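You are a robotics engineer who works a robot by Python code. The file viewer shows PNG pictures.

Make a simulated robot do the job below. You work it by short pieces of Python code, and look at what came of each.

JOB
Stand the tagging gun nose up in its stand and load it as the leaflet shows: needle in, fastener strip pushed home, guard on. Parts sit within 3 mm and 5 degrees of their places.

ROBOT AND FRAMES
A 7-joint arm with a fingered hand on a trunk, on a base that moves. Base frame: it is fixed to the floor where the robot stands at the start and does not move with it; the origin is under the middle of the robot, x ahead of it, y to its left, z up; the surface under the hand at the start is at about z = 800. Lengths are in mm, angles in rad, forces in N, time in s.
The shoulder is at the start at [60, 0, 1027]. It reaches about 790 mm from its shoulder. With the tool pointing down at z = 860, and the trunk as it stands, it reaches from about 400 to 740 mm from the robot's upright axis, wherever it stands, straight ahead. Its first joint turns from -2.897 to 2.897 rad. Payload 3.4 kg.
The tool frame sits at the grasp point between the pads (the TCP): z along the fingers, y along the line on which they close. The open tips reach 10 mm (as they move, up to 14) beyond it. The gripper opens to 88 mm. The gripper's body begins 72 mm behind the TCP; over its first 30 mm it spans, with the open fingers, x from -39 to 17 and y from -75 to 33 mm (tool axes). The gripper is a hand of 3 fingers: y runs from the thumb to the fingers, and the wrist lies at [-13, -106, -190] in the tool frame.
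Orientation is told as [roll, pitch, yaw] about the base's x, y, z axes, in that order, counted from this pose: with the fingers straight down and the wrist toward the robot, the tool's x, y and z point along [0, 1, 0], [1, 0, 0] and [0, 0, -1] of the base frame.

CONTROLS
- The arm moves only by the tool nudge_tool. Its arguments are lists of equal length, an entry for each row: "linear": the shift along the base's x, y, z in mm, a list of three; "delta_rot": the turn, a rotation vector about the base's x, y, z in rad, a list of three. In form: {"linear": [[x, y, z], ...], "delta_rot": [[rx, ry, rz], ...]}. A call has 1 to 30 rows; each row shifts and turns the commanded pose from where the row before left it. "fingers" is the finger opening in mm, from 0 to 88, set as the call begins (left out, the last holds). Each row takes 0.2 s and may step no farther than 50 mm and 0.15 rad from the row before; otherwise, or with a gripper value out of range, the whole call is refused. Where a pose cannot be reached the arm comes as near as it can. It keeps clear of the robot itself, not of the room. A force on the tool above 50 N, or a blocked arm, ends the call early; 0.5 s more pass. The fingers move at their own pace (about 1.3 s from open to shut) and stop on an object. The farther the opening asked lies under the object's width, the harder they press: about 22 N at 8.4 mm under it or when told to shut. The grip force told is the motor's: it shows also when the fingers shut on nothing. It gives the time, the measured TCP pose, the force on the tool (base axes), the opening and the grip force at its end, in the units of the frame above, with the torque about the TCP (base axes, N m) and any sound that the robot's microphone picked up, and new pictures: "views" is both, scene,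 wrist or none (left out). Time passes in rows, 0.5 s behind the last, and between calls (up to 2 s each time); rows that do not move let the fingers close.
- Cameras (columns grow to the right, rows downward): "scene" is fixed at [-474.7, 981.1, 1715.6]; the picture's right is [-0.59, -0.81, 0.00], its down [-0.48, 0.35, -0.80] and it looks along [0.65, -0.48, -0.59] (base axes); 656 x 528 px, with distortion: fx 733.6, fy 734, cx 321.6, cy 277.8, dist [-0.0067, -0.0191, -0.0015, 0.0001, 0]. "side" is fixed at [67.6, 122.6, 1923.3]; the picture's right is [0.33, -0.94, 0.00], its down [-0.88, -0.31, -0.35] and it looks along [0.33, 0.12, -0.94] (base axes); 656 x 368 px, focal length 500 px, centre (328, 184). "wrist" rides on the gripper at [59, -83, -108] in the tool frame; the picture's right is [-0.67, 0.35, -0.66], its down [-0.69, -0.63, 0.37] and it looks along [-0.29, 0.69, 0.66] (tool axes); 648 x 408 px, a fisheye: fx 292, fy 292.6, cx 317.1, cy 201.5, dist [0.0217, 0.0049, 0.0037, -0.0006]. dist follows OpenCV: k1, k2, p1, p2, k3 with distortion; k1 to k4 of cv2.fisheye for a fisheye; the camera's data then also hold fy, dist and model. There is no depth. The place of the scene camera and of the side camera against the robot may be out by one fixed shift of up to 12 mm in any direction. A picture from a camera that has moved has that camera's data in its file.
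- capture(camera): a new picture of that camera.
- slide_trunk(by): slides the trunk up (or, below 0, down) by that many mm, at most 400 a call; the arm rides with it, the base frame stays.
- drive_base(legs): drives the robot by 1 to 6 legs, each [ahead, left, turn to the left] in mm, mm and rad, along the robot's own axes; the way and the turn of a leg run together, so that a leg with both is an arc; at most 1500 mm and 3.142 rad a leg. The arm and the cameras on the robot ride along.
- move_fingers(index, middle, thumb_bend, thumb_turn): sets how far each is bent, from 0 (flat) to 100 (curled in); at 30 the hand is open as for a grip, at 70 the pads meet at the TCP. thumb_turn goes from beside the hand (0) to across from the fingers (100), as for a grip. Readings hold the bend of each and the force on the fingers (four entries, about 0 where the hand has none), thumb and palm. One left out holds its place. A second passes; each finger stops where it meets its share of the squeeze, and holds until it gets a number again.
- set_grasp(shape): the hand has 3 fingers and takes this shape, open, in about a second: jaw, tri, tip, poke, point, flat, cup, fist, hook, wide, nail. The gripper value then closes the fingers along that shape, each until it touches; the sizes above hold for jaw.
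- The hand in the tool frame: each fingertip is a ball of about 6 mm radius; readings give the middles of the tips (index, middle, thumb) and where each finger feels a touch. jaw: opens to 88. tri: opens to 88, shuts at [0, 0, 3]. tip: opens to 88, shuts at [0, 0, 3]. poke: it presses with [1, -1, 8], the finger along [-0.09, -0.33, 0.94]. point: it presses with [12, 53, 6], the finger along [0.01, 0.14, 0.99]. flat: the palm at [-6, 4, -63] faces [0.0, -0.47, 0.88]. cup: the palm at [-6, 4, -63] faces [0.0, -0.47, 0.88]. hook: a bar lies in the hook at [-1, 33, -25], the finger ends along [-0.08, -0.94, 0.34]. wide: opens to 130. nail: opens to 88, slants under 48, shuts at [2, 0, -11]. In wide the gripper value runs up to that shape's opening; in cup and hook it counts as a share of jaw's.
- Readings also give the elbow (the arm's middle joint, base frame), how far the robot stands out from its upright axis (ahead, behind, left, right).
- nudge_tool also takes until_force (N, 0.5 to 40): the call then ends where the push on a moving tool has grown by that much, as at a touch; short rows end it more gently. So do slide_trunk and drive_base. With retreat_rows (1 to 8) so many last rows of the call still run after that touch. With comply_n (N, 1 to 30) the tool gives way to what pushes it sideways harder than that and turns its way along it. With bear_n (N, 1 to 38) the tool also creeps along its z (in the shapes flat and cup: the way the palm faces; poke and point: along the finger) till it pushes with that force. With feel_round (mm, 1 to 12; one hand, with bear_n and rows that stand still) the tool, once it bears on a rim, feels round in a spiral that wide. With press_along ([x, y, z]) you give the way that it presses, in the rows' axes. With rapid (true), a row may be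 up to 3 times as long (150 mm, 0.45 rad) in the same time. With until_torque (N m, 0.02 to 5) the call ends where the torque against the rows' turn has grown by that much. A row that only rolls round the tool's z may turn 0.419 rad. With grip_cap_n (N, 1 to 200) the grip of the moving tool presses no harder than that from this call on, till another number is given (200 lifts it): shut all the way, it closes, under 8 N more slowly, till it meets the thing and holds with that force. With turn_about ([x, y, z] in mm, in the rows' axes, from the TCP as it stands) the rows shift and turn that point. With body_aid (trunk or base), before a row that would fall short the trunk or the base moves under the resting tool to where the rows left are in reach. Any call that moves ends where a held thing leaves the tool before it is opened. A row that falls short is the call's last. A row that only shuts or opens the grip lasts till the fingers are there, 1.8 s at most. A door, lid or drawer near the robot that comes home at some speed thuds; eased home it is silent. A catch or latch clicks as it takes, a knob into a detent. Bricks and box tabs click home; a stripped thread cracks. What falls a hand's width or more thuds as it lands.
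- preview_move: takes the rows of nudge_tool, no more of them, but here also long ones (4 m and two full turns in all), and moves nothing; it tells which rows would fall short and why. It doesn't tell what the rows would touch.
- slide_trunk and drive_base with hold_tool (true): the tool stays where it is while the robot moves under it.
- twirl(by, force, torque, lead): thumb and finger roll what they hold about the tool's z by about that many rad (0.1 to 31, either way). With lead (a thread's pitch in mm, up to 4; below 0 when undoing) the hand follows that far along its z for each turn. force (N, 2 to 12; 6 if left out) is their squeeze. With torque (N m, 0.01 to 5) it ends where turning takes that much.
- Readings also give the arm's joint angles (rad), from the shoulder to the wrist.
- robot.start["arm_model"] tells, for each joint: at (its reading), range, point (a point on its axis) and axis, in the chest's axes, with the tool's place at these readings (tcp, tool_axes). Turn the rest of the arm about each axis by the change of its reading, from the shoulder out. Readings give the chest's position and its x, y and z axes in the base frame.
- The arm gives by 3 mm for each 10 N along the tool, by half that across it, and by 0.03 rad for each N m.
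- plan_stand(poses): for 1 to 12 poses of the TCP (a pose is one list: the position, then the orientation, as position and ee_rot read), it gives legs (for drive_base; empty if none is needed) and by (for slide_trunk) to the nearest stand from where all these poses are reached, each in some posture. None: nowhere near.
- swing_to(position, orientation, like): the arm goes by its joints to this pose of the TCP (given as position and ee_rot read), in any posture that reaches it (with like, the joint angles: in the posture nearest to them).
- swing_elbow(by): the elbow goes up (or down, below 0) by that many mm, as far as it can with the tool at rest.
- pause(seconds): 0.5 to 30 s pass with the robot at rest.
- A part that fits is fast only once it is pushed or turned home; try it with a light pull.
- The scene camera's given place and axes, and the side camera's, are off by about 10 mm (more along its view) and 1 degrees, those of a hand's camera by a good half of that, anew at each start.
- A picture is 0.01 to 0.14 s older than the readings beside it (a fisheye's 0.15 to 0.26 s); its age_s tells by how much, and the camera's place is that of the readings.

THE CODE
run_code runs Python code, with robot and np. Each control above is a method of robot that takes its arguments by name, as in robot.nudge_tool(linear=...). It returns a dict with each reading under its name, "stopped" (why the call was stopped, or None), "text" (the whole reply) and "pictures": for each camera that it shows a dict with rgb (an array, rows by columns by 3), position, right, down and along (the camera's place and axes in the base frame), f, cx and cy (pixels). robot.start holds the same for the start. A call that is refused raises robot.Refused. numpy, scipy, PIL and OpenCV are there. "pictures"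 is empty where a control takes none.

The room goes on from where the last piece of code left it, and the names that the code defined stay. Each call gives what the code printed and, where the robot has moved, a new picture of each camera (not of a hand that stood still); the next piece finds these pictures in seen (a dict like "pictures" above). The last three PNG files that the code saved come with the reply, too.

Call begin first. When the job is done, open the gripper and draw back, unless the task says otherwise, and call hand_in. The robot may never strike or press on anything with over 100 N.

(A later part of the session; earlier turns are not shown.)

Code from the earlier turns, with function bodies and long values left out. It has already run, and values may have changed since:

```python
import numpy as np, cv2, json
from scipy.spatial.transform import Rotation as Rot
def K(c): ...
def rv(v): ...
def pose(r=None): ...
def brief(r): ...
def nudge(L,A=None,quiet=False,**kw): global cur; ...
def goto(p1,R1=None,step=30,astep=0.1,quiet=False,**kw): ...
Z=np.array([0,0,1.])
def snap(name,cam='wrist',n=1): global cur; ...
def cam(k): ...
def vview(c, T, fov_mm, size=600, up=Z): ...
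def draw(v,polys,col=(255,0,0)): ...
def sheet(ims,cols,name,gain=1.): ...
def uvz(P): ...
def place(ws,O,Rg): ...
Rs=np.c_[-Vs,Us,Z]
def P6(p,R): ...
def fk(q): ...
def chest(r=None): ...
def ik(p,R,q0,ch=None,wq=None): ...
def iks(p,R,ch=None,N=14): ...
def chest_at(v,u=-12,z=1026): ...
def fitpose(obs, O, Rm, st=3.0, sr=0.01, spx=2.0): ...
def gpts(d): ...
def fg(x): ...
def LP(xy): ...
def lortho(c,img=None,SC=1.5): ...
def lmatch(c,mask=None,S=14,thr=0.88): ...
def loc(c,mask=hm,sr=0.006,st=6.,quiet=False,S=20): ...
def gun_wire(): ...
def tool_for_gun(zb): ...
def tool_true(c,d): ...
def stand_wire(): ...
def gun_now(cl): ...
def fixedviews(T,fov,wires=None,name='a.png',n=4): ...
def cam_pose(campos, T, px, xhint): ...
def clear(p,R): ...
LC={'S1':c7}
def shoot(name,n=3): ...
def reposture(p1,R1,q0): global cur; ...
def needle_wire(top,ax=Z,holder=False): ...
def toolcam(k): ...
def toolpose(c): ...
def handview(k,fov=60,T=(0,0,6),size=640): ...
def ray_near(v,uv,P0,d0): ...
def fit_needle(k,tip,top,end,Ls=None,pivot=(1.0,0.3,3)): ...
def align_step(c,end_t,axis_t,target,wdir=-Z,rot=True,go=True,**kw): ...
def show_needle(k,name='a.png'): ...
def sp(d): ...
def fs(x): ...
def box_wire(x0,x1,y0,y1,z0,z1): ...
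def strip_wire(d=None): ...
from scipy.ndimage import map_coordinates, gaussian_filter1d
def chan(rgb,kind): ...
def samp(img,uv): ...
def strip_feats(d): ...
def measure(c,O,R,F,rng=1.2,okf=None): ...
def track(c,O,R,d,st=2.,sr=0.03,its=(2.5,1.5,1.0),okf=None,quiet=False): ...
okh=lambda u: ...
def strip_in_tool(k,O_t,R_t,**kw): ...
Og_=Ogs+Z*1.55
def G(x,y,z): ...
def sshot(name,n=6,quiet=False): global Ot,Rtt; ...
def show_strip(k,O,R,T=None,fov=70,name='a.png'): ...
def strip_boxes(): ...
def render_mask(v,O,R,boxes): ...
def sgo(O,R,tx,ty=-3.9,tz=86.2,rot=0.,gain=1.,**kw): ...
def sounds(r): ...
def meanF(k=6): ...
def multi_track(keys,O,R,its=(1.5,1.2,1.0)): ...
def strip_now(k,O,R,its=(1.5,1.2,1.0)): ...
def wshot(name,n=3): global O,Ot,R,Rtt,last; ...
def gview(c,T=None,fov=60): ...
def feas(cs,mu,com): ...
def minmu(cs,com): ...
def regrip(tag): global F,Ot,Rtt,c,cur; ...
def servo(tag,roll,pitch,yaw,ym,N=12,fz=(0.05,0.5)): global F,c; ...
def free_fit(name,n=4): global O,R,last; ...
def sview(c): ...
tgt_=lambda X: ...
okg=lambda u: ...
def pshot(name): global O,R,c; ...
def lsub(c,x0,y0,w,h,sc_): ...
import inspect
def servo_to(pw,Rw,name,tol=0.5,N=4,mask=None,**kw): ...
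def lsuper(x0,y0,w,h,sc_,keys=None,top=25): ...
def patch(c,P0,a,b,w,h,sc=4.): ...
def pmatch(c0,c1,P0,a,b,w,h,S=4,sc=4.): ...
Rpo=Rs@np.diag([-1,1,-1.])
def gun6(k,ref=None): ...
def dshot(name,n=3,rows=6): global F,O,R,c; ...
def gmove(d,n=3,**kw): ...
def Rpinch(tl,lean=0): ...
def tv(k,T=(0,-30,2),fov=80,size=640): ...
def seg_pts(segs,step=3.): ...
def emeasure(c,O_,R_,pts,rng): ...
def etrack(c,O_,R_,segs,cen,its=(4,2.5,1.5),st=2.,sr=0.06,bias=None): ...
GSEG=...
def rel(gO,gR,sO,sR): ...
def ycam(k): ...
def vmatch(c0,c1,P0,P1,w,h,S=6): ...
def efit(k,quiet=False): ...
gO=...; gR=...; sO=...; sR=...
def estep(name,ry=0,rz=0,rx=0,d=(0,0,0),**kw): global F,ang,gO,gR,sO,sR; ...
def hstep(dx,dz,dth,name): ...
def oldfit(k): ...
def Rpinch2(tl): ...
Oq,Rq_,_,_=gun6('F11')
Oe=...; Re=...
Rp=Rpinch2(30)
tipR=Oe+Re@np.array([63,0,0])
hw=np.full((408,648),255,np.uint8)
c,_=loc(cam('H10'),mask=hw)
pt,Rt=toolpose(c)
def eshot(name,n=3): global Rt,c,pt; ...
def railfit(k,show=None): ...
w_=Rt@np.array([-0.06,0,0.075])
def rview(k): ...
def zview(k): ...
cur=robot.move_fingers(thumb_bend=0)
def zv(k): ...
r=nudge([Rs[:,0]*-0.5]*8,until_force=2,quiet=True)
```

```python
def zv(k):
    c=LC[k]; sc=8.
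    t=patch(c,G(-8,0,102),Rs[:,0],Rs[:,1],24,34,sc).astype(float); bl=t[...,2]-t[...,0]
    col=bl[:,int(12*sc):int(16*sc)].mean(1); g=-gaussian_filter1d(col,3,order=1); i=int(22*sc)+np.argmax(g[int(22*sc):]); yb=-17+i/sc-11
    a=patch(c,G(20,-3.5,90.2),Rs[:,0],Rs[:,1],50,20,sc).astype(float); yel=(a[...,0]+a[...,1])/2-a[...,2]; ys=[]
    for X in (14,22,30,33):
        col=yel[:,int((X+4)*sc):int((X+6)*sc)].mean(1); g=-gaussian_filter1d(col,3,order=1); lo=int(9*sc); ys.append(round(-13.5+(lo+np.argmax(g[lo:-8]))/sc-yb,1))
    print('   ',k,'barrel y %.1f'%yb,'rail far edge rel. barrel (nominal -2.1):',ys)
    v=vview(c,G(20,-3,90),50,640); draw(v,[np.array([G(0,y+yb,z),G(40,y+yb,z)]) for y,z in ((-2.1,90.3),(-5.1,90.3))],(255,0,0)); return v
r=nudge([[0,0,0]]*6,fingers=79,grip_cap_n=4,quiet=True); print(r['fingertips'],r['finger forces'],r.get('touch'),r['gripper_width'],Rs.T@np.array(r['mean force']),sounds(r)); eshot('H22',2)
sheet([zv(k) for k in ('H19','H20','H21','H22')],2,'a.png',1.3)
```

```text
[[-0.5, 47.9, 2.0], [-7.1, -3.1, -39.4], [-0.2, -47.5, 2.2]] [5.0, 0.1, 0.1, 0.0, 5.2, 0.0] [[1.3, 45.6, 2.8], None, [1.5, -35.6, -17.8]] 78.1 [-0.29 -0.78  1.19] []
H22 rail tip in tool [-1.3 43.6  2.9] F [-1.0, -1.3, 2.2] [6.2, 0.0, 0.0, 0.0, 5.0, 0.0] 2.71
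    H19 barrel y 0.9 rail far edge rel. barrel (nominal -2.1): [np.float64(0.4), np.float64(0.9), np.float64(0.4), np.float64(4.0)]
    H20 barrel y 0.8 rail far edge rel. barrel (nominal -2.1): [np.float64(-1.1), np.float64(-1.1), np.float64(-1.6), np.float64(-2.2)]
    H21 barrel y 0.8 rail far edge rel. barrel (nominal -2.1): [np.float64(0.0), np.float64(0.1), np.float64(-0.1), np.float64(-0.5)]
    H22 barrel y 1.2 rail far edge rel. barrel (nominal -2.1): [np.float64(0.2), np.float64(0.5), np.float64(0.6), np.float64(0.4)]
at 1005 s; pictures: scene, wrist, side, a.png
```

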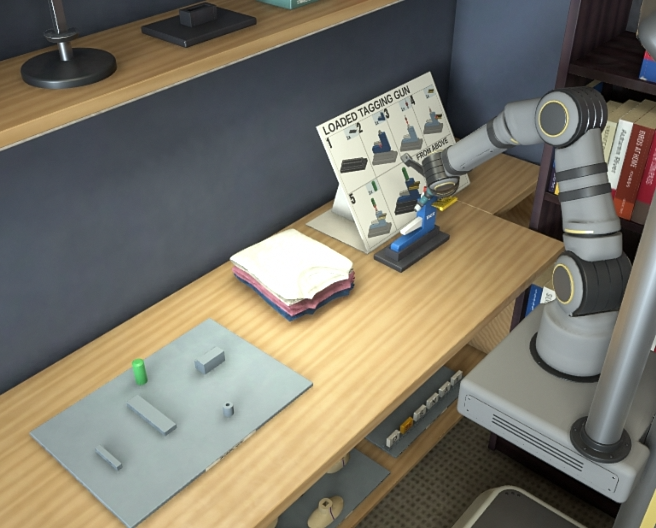

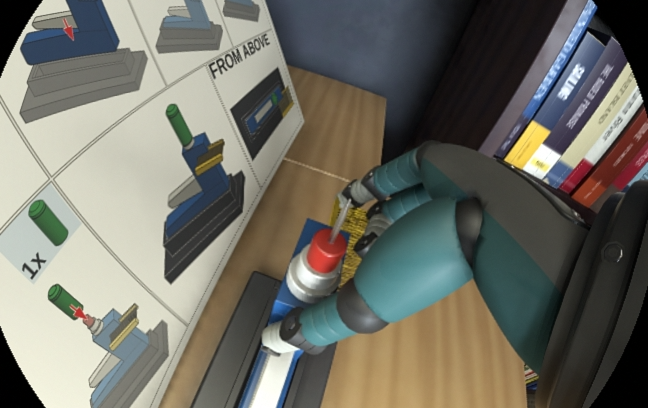

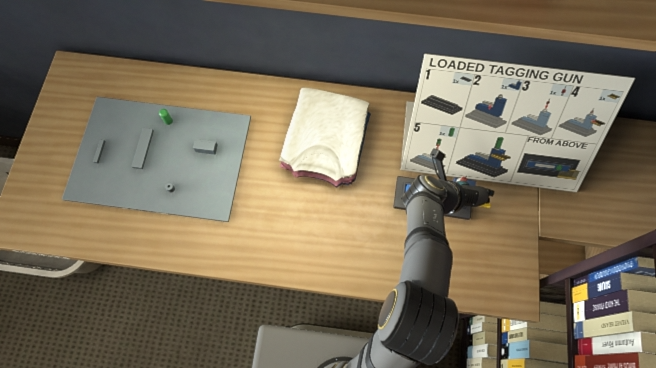

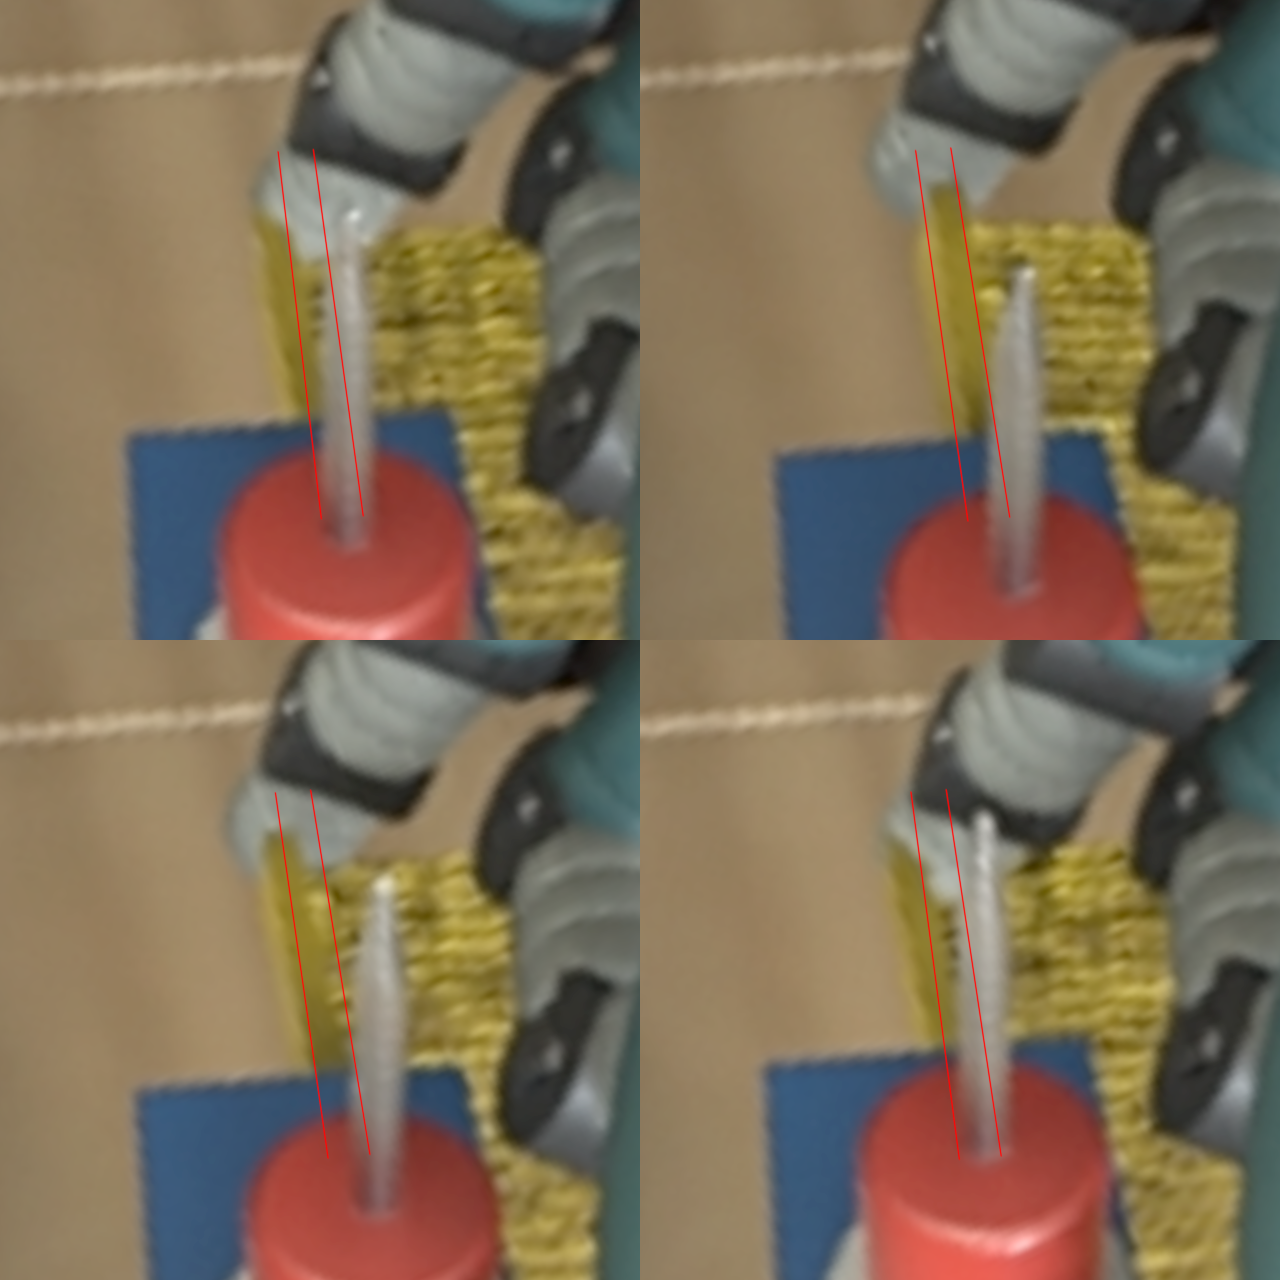

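```python
def steer(name,dy,dz,**kw):
    piv=Rt@np.array([1,-37,-18.]); w_=Rs@np.array([0,-dz/83.,dy/83.])
    r=nudge([[0,0,0]]*3,[w_/3]*3,turn_about=list(map(float,piv)),quiet=True,**kw); s1=sounds(r)
    r=nudge([[0,0,0]]*3,quiet=True); global c
    snap(name,n=2); c,_=loc(cam(name),mask=hw,quiet=True); LC[name]=c; p_,R_=toolpose(c)
    print(name,'index',np.round(Rs.T@(p_+R_@np.array([0,48,2.])-Og_),1),r['finger forces'],r.get('touch'),np.round(Rs.T@np.array(r['mean force']),1),s1,sounds(r))
    return zv(name),r
p_,R_=toolpose(LC['H22']); print('index',np.round(Rs.T@(p_+R_@np.array([0,48,2.])-Og_),1))
vs=[]
for i,(dy,dz) in enumerate([(-0.8,-1),(-1,-1),(-1,-0.5),(-1,0)]):
    v,r=steer('H23_%d'%i,dy,dz); vs.append(v)
    if r['finger forces'][0]<2: break
sheet(vs,2,'a.png',1.3)
```

```text
index [40.9 -3.4 87.8]
H23_0 index [41.2 -3.9 86.9] [10.0, 0.1, 0.1, 0.1, 5.3, 0.0] [[1.0, 43.3, 4.6], None, [1.1, -36.8, -19.2]] [ 2.  -1.7  3.6] [] []
    H23_0 barrel y 1.5 rail far edge rel. barrel (nominal -2.1): [np.float64(0.2), np.float64(0.5), np.float64(0.4), np.float64(-6.0)]
H23_1 index [41.1 -4.3 86.1] [8.8, 0.0, 0.1, 0.0, 5.2, 0.0] [[1.8, 43.8, 3.0], None, [1.1, -38.3, -19.2]] [ 2.3 -1.1  2.5] [] []
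    H23_1 barrel y 1.1 rail far edge rel. barrel (nominal -2.1): [np.float64(0.5), np.float64(1.0), np.float64(0.5), np.float64(4.0)]
H23_2 index [40.9 -5.4 85.5] [8.9, 0.0, 0.1, 0.0, 4.8, 0.0] [[0.0, 44.7, 2.9], None, [0.5, -38.0, -18.8]] [3.5 0.  2.3] [] []
    H23_2 barrel y 0.4 rail far edge rel. barrel (nominal -2.1): [np.float64(0.5), np.float64(0.9), np.float64(0.2), np.float64(3.6)]
H23_3 index [41.4 -6.6 85.7] [8.3, 0.0, 0.0, 0.0, 4.4, 0.1] [[0.4, 42.6, 2.7], None, [0.6, -39.1, -18.9]] [3.4 0.6 3. ] [] []
    H23_3 barrel y 0.1 rail far edge rel. barrel (nominal -2.1): [np.float64(0.1), np.float64(0.5), np.float64(-0.1), np.float64(5.0)]
at 1012 s; pictures: scene, wrist, side, a.png
```

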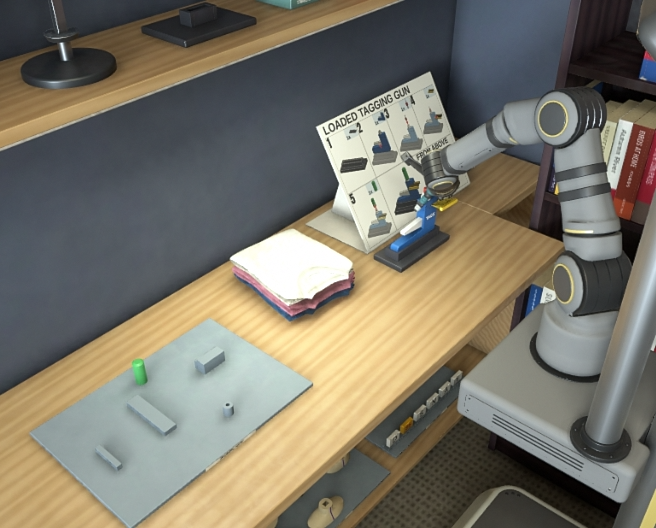

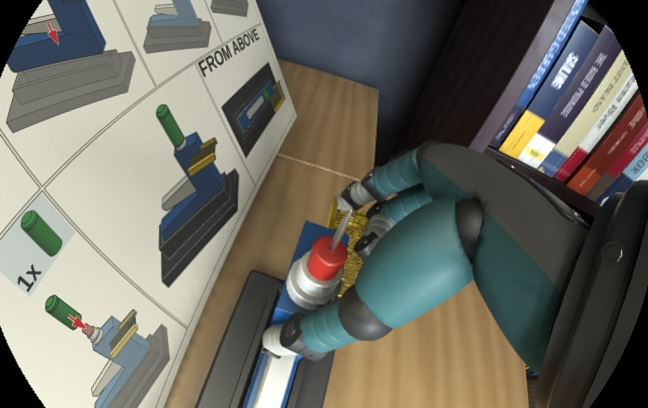

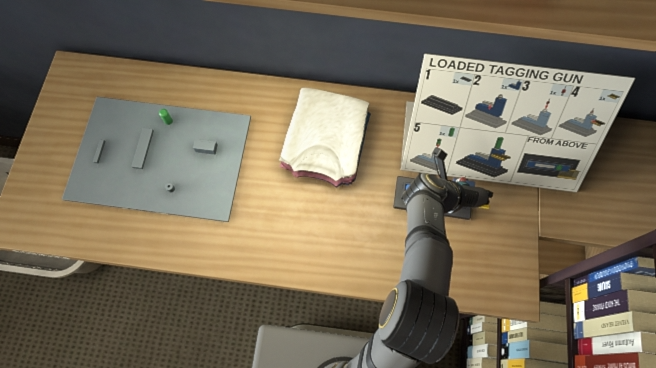

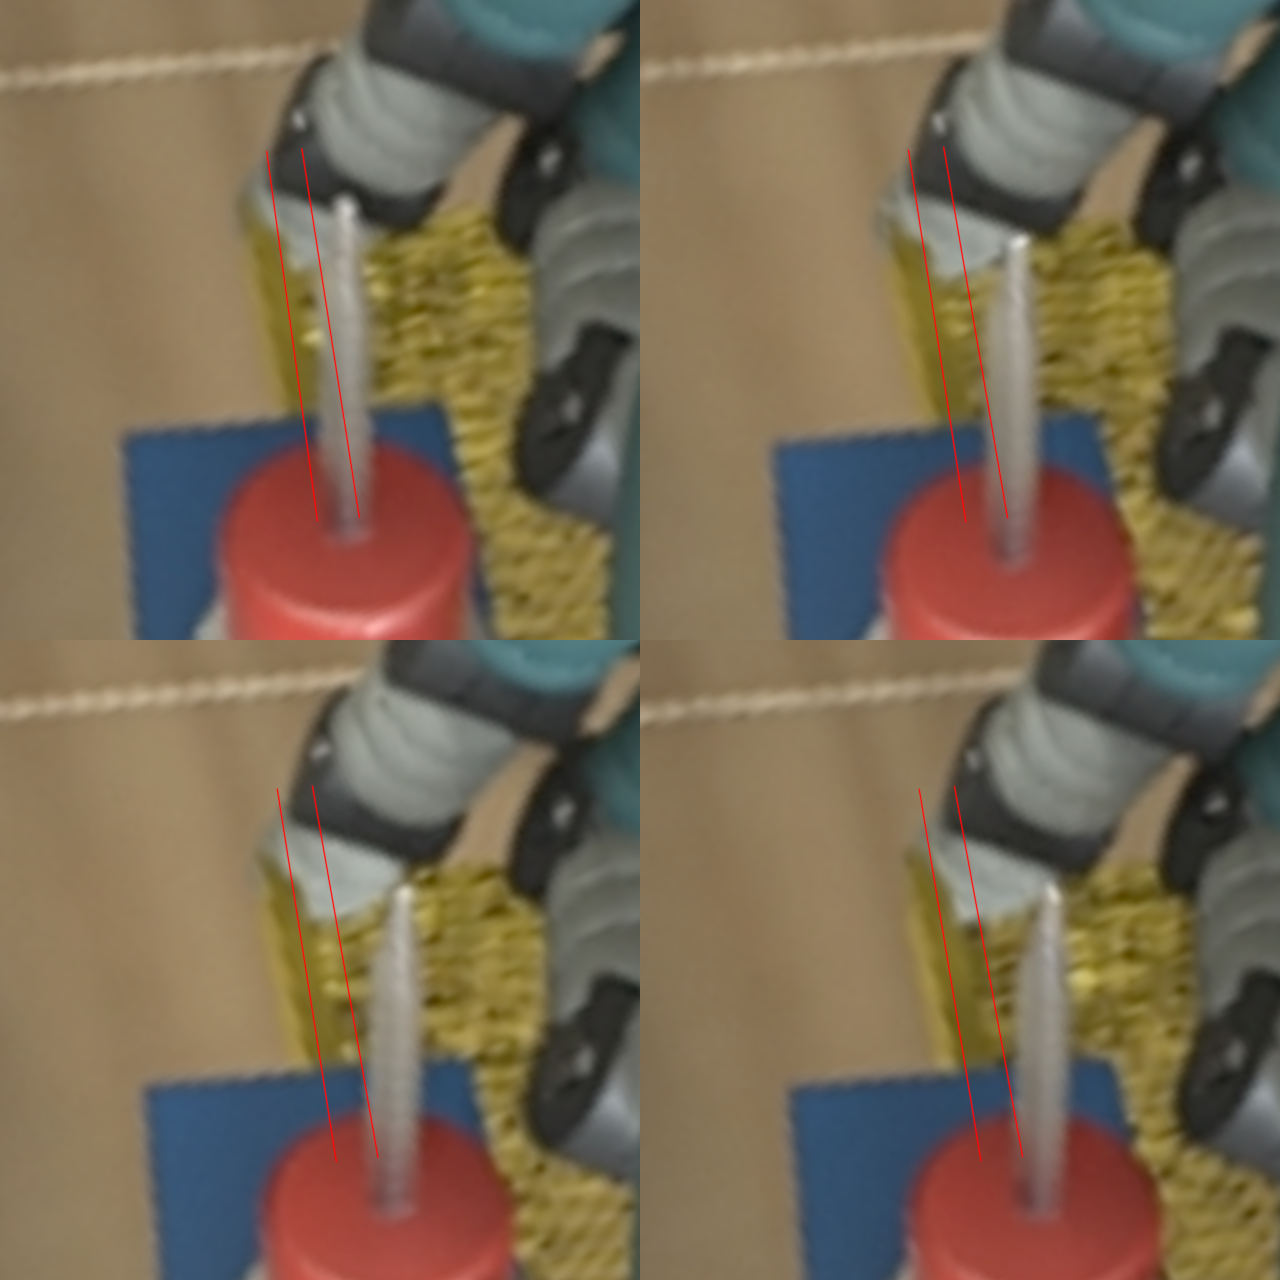

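```python
r=nudge([[0,0,0]]*3,fingers=88,quiet=True); cur=robot.move_fingers(thumb_bend=0); print(cur['finger forces'],sounds(cur))
nudge([Rs[:,0]*1.0]*4,quiet=True,until_force=3); eshot('H24'); v=zv('H24')
r=nudge([list(-Rp[:,2]*3)]*28,until_force=2.5); print(sounds(r))
ims=[]
for k in ('E2','E3','E4_16','H14','F0','F4','U12','C4'):
    im=patch(toolcam(k),np.array([0,-35,-12.]),np.array([0,1.,0]),np.array([0,0,1.]),60,60,6.5).copy()
    for yy_ in (-50,-40,-30,-20): cv2.line(im,(int((yy_+65)*6.5),0),(int((yy_+65)*6.5),390),(255,0,0),1)
    cv2.line(im,(0,int(42*6.5)),(390,int(42*6.5)),(255,0,0),1); ims.append(im)
sheet(ims,4,'a.png',1.3); sheet([v],1,'b.png',1.3)
```

```text
[0.1, 0.0, 0.0, 0.0, 0.0, 0.0] []
H24 rail tip in tool [ 1.6 39.8  1.3] F [-0.7, -0.8, -0.3] [0.0, 0.0, 0.2, 0.1, 0.0, 0.0] 2.702
    H24 barrel y 0.5 rail far edge rel. barrel (nominal -2.1): [np.float64(-1.0), np.float64(-1.0), np.float64(-1.8), np.float64(-2.6)]
t 1027.6 p [484.3, -57.9, 972.1] e [0.519, 0.007, -1.538] F [0.0, 0.1, 0.8] M [-0.01, -0.02, -0.02] w 102.4 g 0.1 stop None
[]
at 1028 s; pictures: scene, wrist, side, a.png, b.png
```

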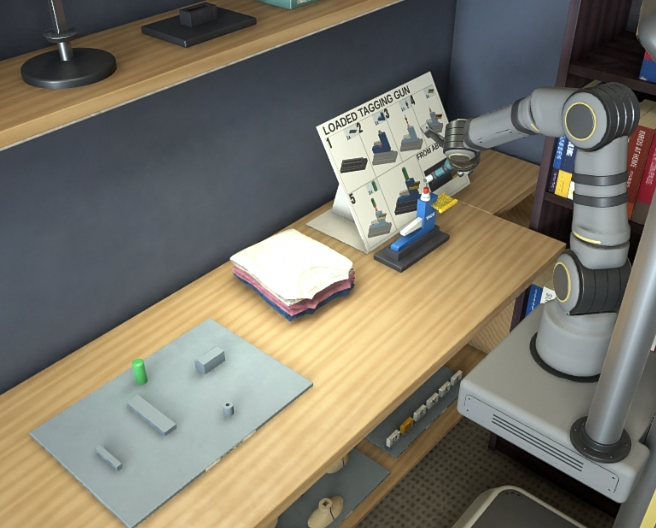

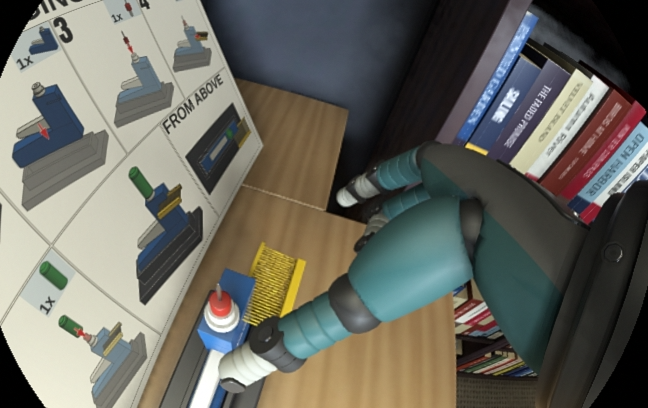

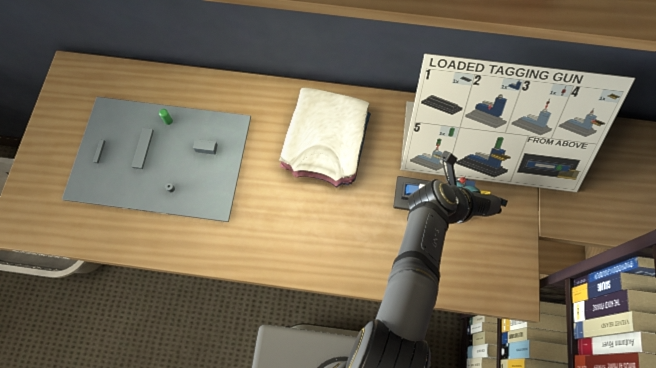

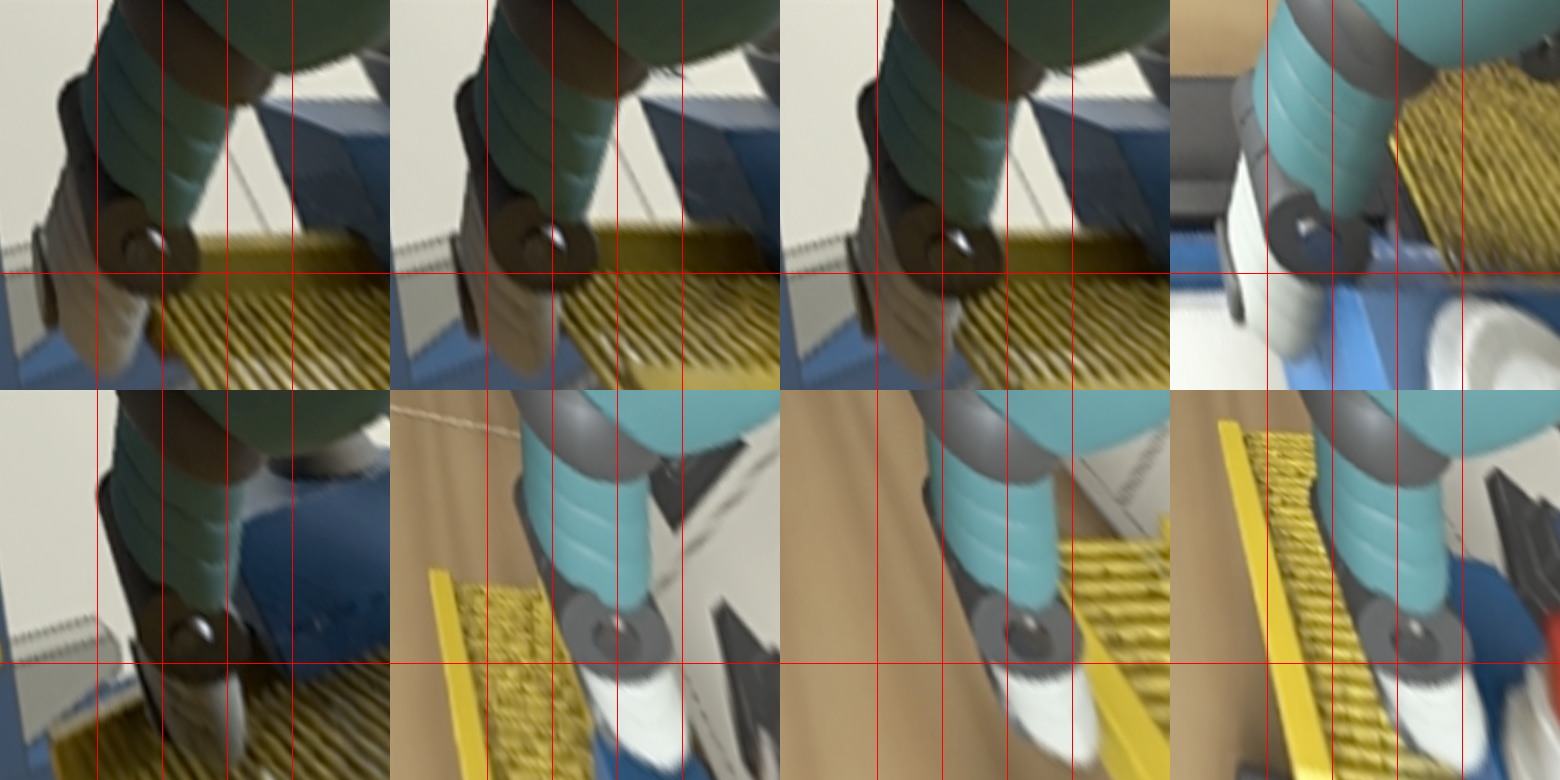

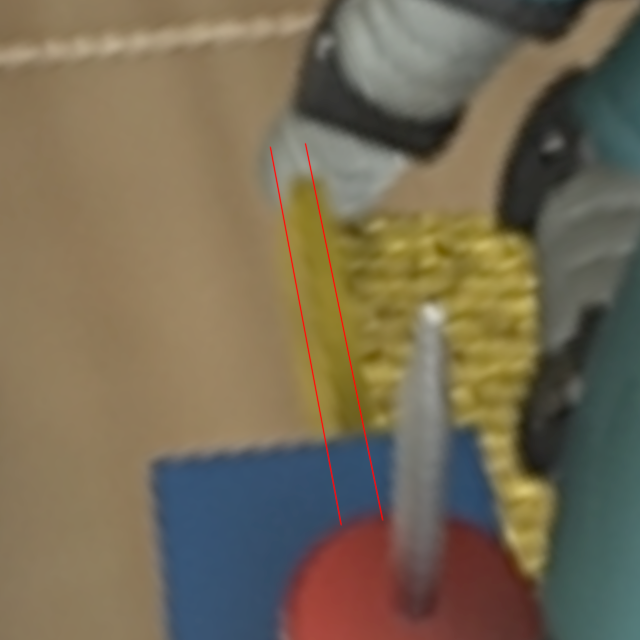

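```python
p0,Ra=pose(); goto(p0+Z*45,step=15,quiet=True)
cur=robot.set_grasp(shape='wide'); nudge([[0,0,0]]*2,fingers=105,grip_cap_n=200,quiet=True)
def arcgo(p1,R1,n_=3):
    p0,Ra=pose(); w_=Rot.from_matrix(R1@Ra.T).as_rotvec()
    for f_ in np.arange(1,n_+1)/n_:
        r=goto(p0+(p1-p0)*f_,rv(w_*f_)@Ra,step=20,astep=0.07,quiet=True); print(r['stopped'],r['joint angles'],uvz(np.array(r['elbow'])),r['stands out']); assert not r['stopped']
arcgo(G(30,-40,225),Rpo,2)
Rp=Rpinch(42)@rv(np.array([-0.085,0,0]))
print('thumb minus finger, gun axes',Rs.T@Rp@np.array([0,-83,0]))
pp=tipR-Rp@np.array([-0.8,-41.5,-3.5])
pq=pp-Rp[:,2]*70+Z*65
arcgo(pq,Rp,3)
cur=robot.swing_elbow(by=-70); brief(cur); print(cur['joint angles'],uvz(np.array(cur['elbow'])),cur['stands out'])
```

```text
None [0.874, 0.012, 0.291, 1.96, -0.044, 0.375, 0.421] [  78.31   44.96 1284.9 ] [515.0, 257.0, 278.0, 311.0]
None [1.065, 0.265, 0.41, 1.571, 0.368, 0.834, -0.841] [ 109.47  -12.98 1267.7 ] [541.0, 257.0, 278.0, 321.0]
thumb minus finger, gun axes [82.7   4.72 -5.24]
None [1.285, 0.271, 0.553, 1.679, 0.738, 0.897, -1.71] [  95.3   -22.57 1267.7 ] [532.0, 257.0, 278.0, 339.0]
None [1.384, 0.389, 0.632, 1.634, 0.799, 1.114, -2.327] [  97.54  -50.32 1255.5 ] [509.0, 257.0, 278.0, 372.0]
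None [1.414, 0.578, 0.73, 1.48, 0.618, 1.347, -2.763] [  97.89  -91.98 1227.  ] [474.0, 257.0, 278.0, 406.0]
t 1045.4 p [475.6, -66.3, 1011.9] e [-0.732, -0.056, 1.805] F [0.2, 0.3, -0.1] M [-0.01, -0.02, 0.01] w 103.0 g 0.0 stop None
[1.731, 0.991, 1.414, 1.485, -0.01, 1.223, -2.368] [  46.73 -157.98 1166.8 ] [474.0, 257.0, 278.0, 409.0]
at 1045 s; pictures: scene, wrist, side
```

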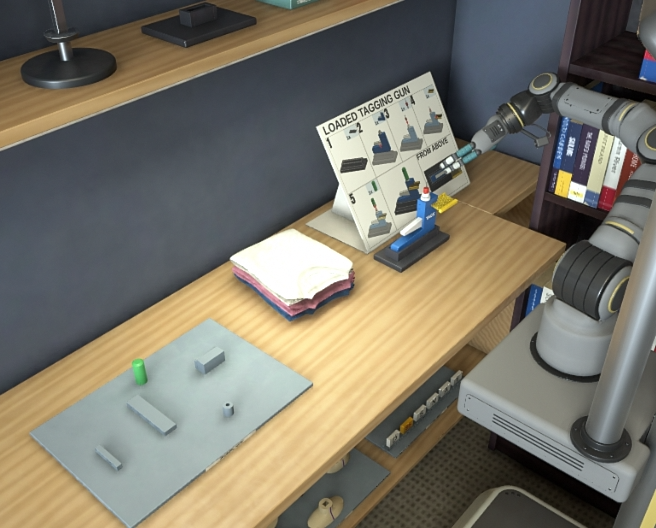

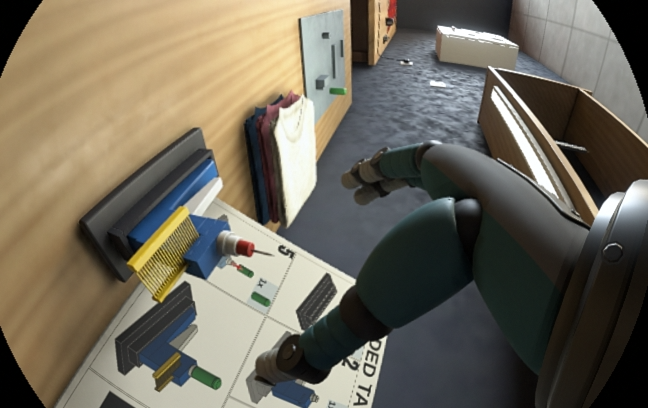

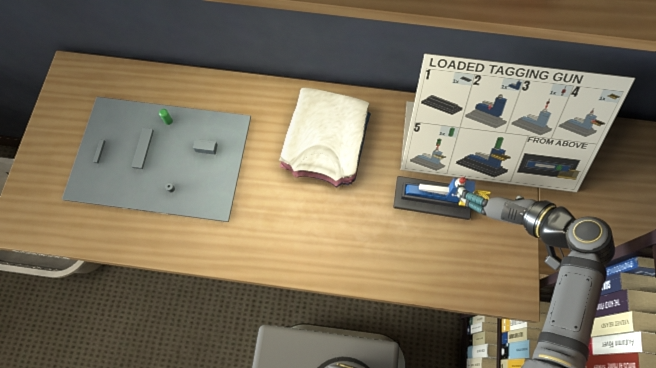

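```python
hw=np.full((408,648),255,np.uint8)
cv2.fillPoly(hw,[np.array([(330,130),(450,130),(648,160),(648,408),(520,408),(470,300),(340,400),(245,400),(245,335),(340,270),(330,215)],np.int32)],0)
Oe=Oe+Rs@np.array([-0.7,0.5,0]); tipR=Oe+Re@np.array([63,0,0]); Oq=Oq+Rs@np.array([0,0.5,0])
pp=tipR-Rp@np.array([-0.5,-41.8,-3.5])
r=goto(pp-Rp[:,2]*70,Rp,step=12,until_force=4); print(r['joint angles'],uvz(np.array(r['elbow'])),r['stands out']); assert not r['stopped']
r=goto(pp-Rp[:,2]*35,Rp,step=8,until_force=3); print(r['joint angles'],uvz(np.array(r['elbow'])),r['stands out']); assert not r['stopped']
eshot('J0')
for back in (16,5,0):
    d=(tipR-Rt@np.array([-0.5,-41.8,-3.5+back]))-pt; n_=max(3,int(np.linalg.norm(d)/3)); r=nudge([d/n_]*n_,until_force=2.5,quiet=True); eshot('J1')
    if r['stopped'] or max(cur['finger forces'])>0.6: break
print(r['stands out'],r['joint angles'])
v=vview(c,G(0,-10,92),130,900); draw(v,place(strip_wire(),Oe,Re)); draw(v,place(gun_wire()[:9],Oq,Rq_),(0,255,0)); sheet([v],1,'a.png',1.3)
```

```text
t 1048.5 p [477.8, -62.5, 950.5] e [-0.738, -0.064, 1.806] F [-0.1, 0.2, -0.6] M [-0.05, 0.02, 0.01] w 103.0 g 0.0 stop None
[1.717, 1.082, 1.337, 1.567, -0.054, 1.112, -2.449] [  50.63 -168.6  1141.1 ] [477.0, 257.0, 278.0, 405.0]
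t 1050.3 p [498.6, -55.6, 925.6] e [-0.738, -0.064, 1.806] F [0.1, -0.2, -0.1] M [0.02, -0.02, -0.02] w 103.0 g 0.1 stop None
[1.628, 1.138, 1.285, 1.511, -0.08, 1.075, -2.463] [  71.61 -179.14 1126.9 ] [499.0, 257.0, 278.0, 404.0]
J0 rail tip in tool [ -2.2 -43.6  33.6] F [-0.3, 0.5, -0.1] [0.0, 0.0, 0.1, 0.0, 0.0, 0.0] -2.463
J1 rail tip in tool [ -1.4 -41.6  11.3] F [0.1, -0.3, -0.7] [0.0, 0.1, 0.1, 0.1, 0.0, 0.0] -2.471
J1 rail tip in tool [ -0.1 -40.9   2.1] F [0.5, 0.3, 0.7] [0.1, 0.0, 0.1, 0.1, 0.1, 0.0] -2.475
J1 rail tip in tool [ -0.6 -41.9  -1.9] F [-0.1, -0.4, 0.1] [0.0, 0.0, 0.1, 0.0, 0.0, 0.0] -2.477
[524.0, 257.0, 278.0, 403.0] [1.52, 1.208, 1.23, 1.417, -0.106, 1.051, -2.477]
at 1057 s; pictures: scene, wrist, side, a.png
```

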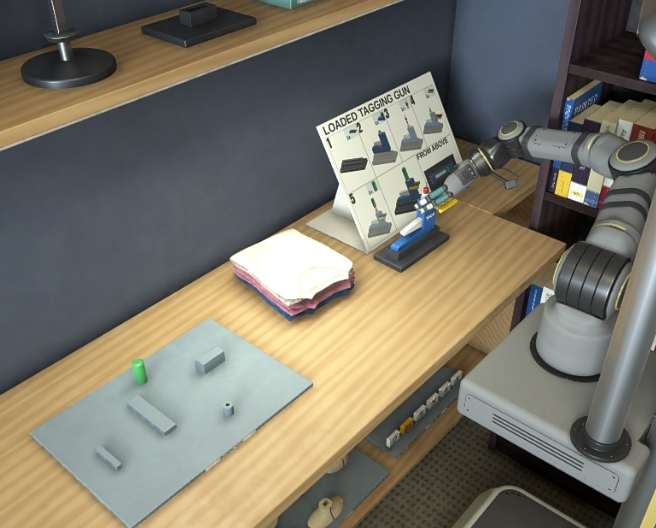

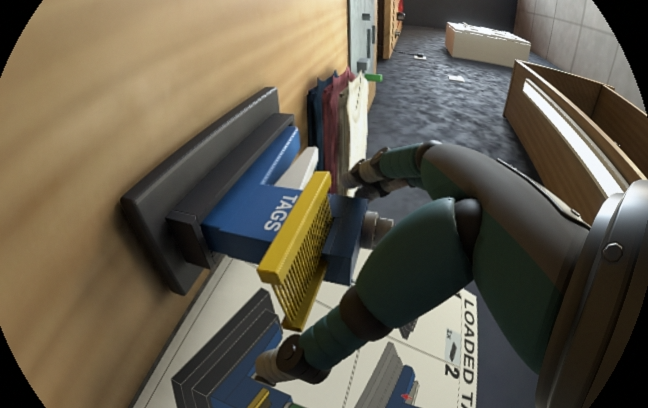

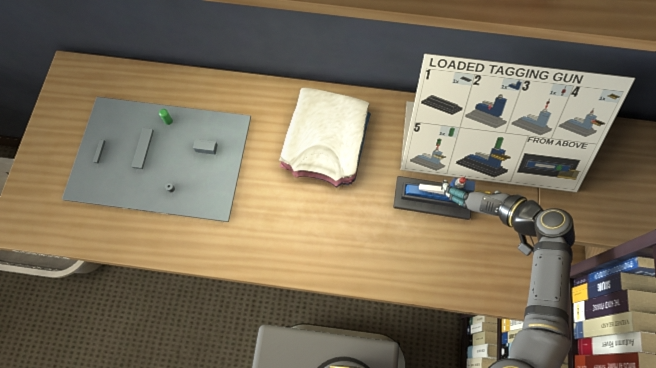

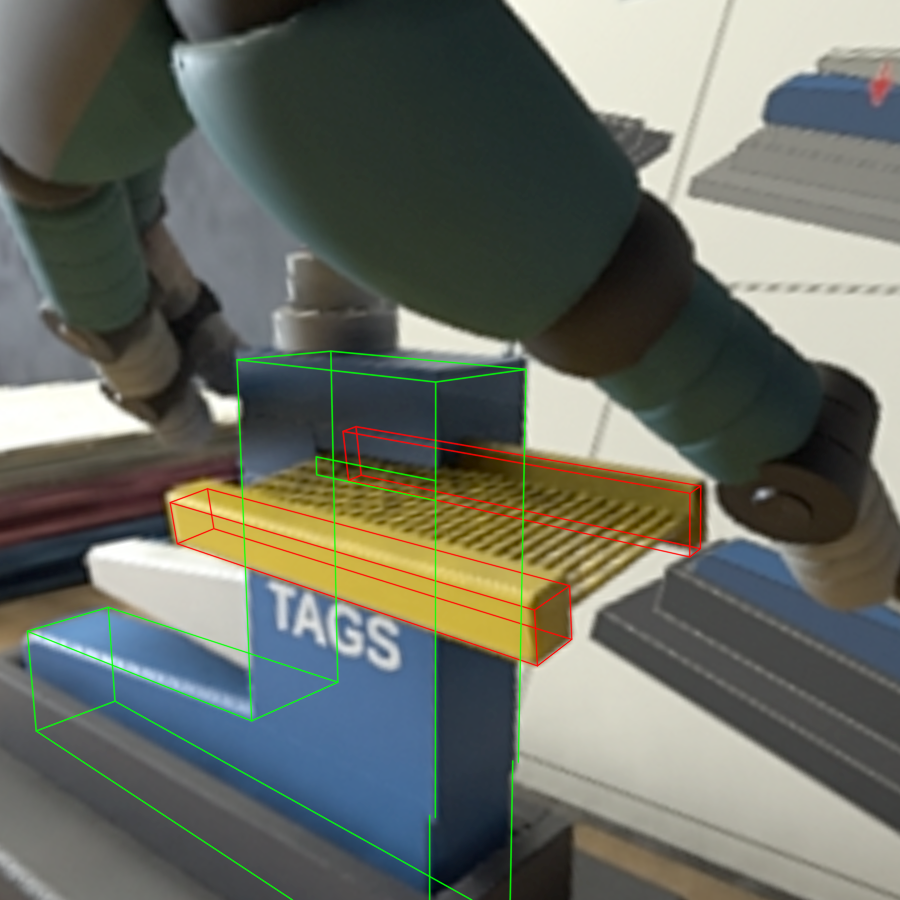

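```python
sh_=Z*1.2
gO0,gR0=Rt.T@(Oq+sh_-pt),Rt.T@Rq_
sO0,sR0=gO0+gR0@np.array([-25.0,-3.5,86.8]),gR0@rv(np.radians([7.5,0.3,0.4]))
src=inspect.getsource(efit).replace("'E2'","EREF"); exec(src); EREF='J1'
GP2=[((-23,-11,61.5),28,7),((0,-11,100),8,7),((-133,-8,27),12,12),((-108,-4,55),14,14),((-47,-11,38),12,14),((-34,0,104),16,7),((0,0,35),22,14)]
v0=tv('J1',(10,0,5),130,800); draw(v0,[gO0+np.array(s)@gR0.T for s in GSEG],(0,255,0)); draw(v0,place(strip_wire(),sO0,sR0))
nudge([[0,0,0]]*3,fingers=92,grip_cap_n=4,quiet=True); estep('J2')
estep('J3',fingers=72,grip_cap_n=4)
v=tv('J3',(10,0,5),130,800); draw(v,[gO+np.array(s)@gR.T for s in GSEG],(0,255,0)); draw(v,place(strip_wire(),sO,sR)); sheet([v0,v],2,'a.png',1.4)
```

```text
J2 7 [1.0, 1.0] gun [ 0.  -0.1  0. ] [0.2 0.  0. ] lead [-24.9  -3.3  86.7] cen [  6.1 -20.1  84.5] rot [7.3 0.1 0.2]
     F [ 0.2  0.2 -0.1] [0.0, 0.0, 0.1, 0.0, 0.0, 0.1] thumb touch 0 []
J3 6 [0.99, 1.0] gun [ 2.3 -0.1  1.1] [-0.2  0.9 -0. ] lead [-24.9  -1.6  85.3] cen [  6.3 -18.3  84.5] rot [ 2.9 -0.   0.5]
     F [-1.1 -0.5  0.9] [3.0, 1.4, 0.1, 0.1, 3.8, 0.1] thumb touch [-1.0, -42.8, -3.0] []
at 1065 s; pictures: scene, wrist, side, a.png
```

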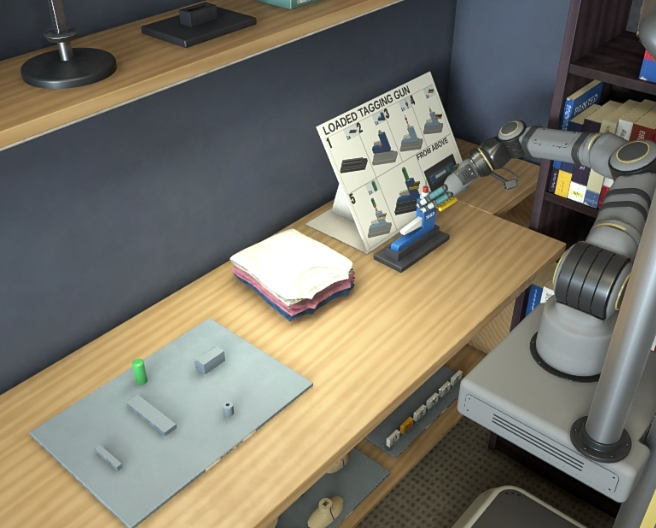

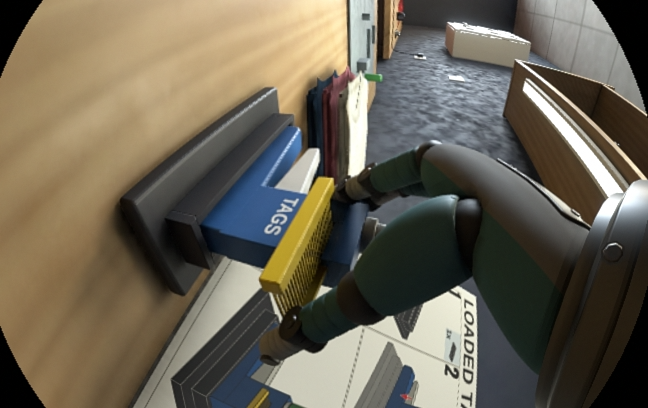

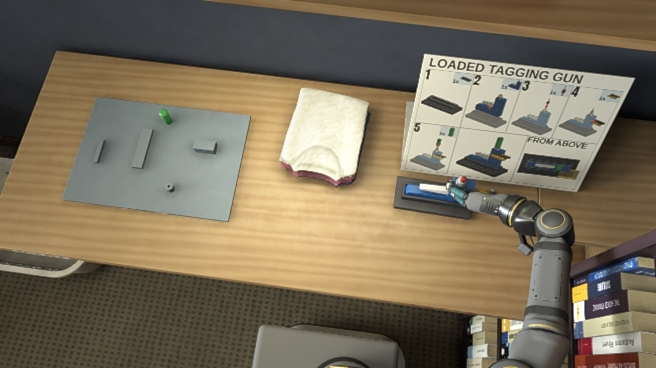

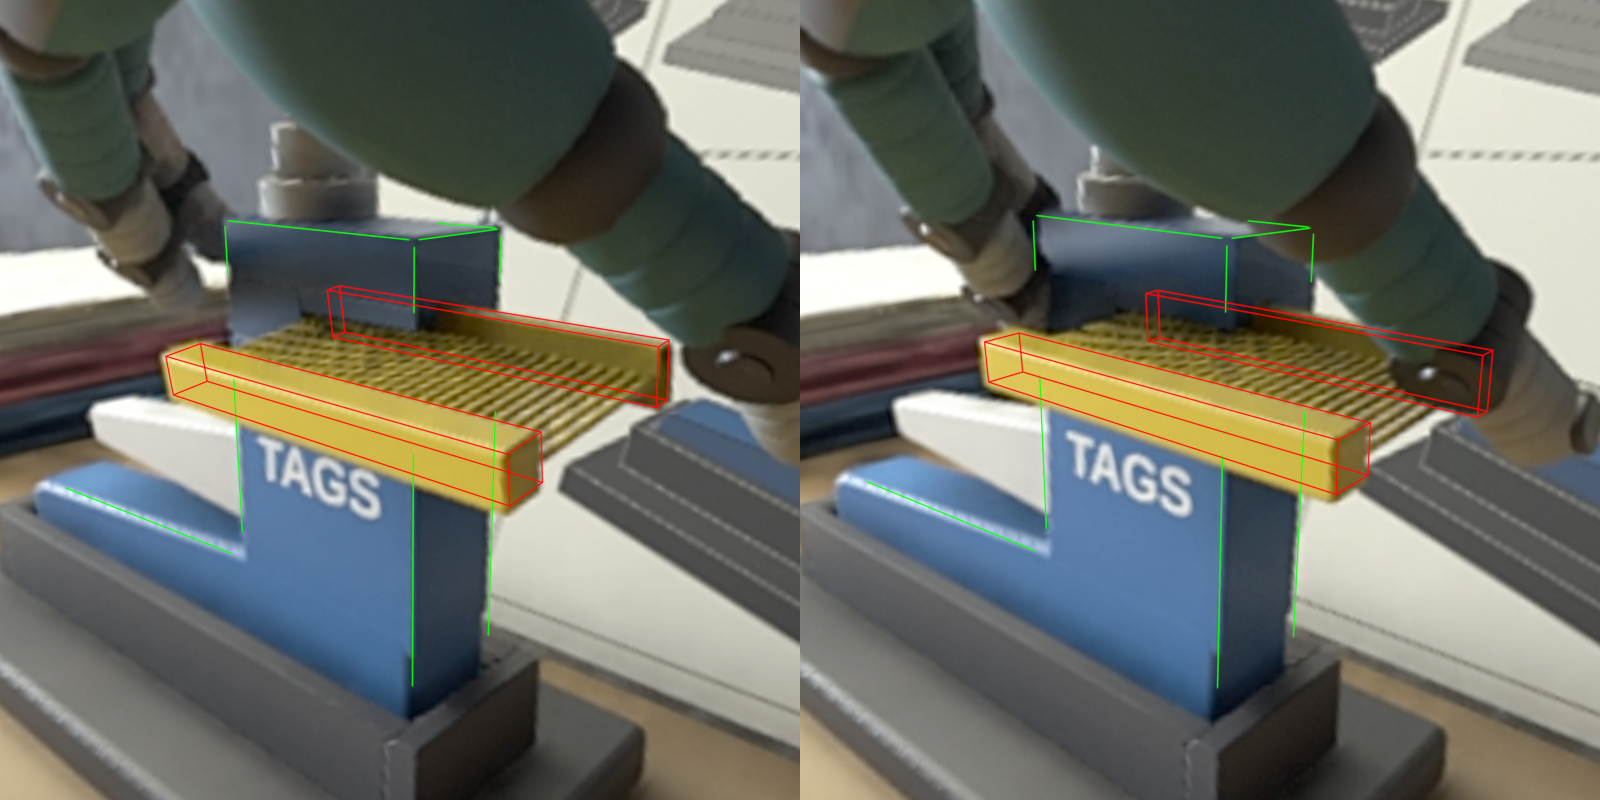

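```python
src=src.replace("x[1]/0.4","x[1]/0.2").replace("(30,1.5,4),(46,1.5,4)","(29,1.5,4),(41,1.5,4)"); exec(src)
efit('J3')
estep('J4',d=(-2,0,0))
estep('J5',fingers=72,grip_cap_n=8)
def jv(k):
    g1,g2,s1,s2=efit(k,quiet=True); v=tv(k,(10,0,5),110,700); draw(v,[g1+np.array(s)@g2.T for s in GSEG],(0,255,0)); draw(v,place(strip_wire(),g1+g2@np.array([-25.0,-3.5,86.2]),g2)); return v
sheet([jv('J4'),jv('J5')],2,'a.png',1.4)
```

```text
J3 6 [0.99, 1.0] gun [ 2.3 -0.1  1.1] [-0.2  0.9 -0. ] lead [-24.7  -2.1  86.3] cen [  6.5 -18.8  85.1] rot [ 4.3 -0.1  0.6]
J4 6 [0.98, 1.0] gun [2.8 0.4 1. ] [-0.6  0.2  0.1] lead [-24.7  -2.5  86.3] cen [  6.4 -19.3  85.5] rot [1.8 0.6 0.4]
     F [ 0.6  0.  -0.2] [2.1, 1.2, 0.0, 0.1, 4.1, 0.0] thumb touch [0.1, -43.4, -1.9] []
J5 6 [0.98, 0.99] gun [ 2.9 -0.3  1.3] [-0.3  0.2  0.1] lead [-24.7  -1.9  86.3] cen [  6.5 -18.4  85.7] rot [0.2 0.9 0.9]
     F [ 0.2 -0.3 -0.3] [4.5, 3.0, 0.0, 0.1, 8.5, 0.1] thumb touch [0.0, -42.9, -2.8] []
at 1070 s; pictures: scene, wrist, side, a.png
```

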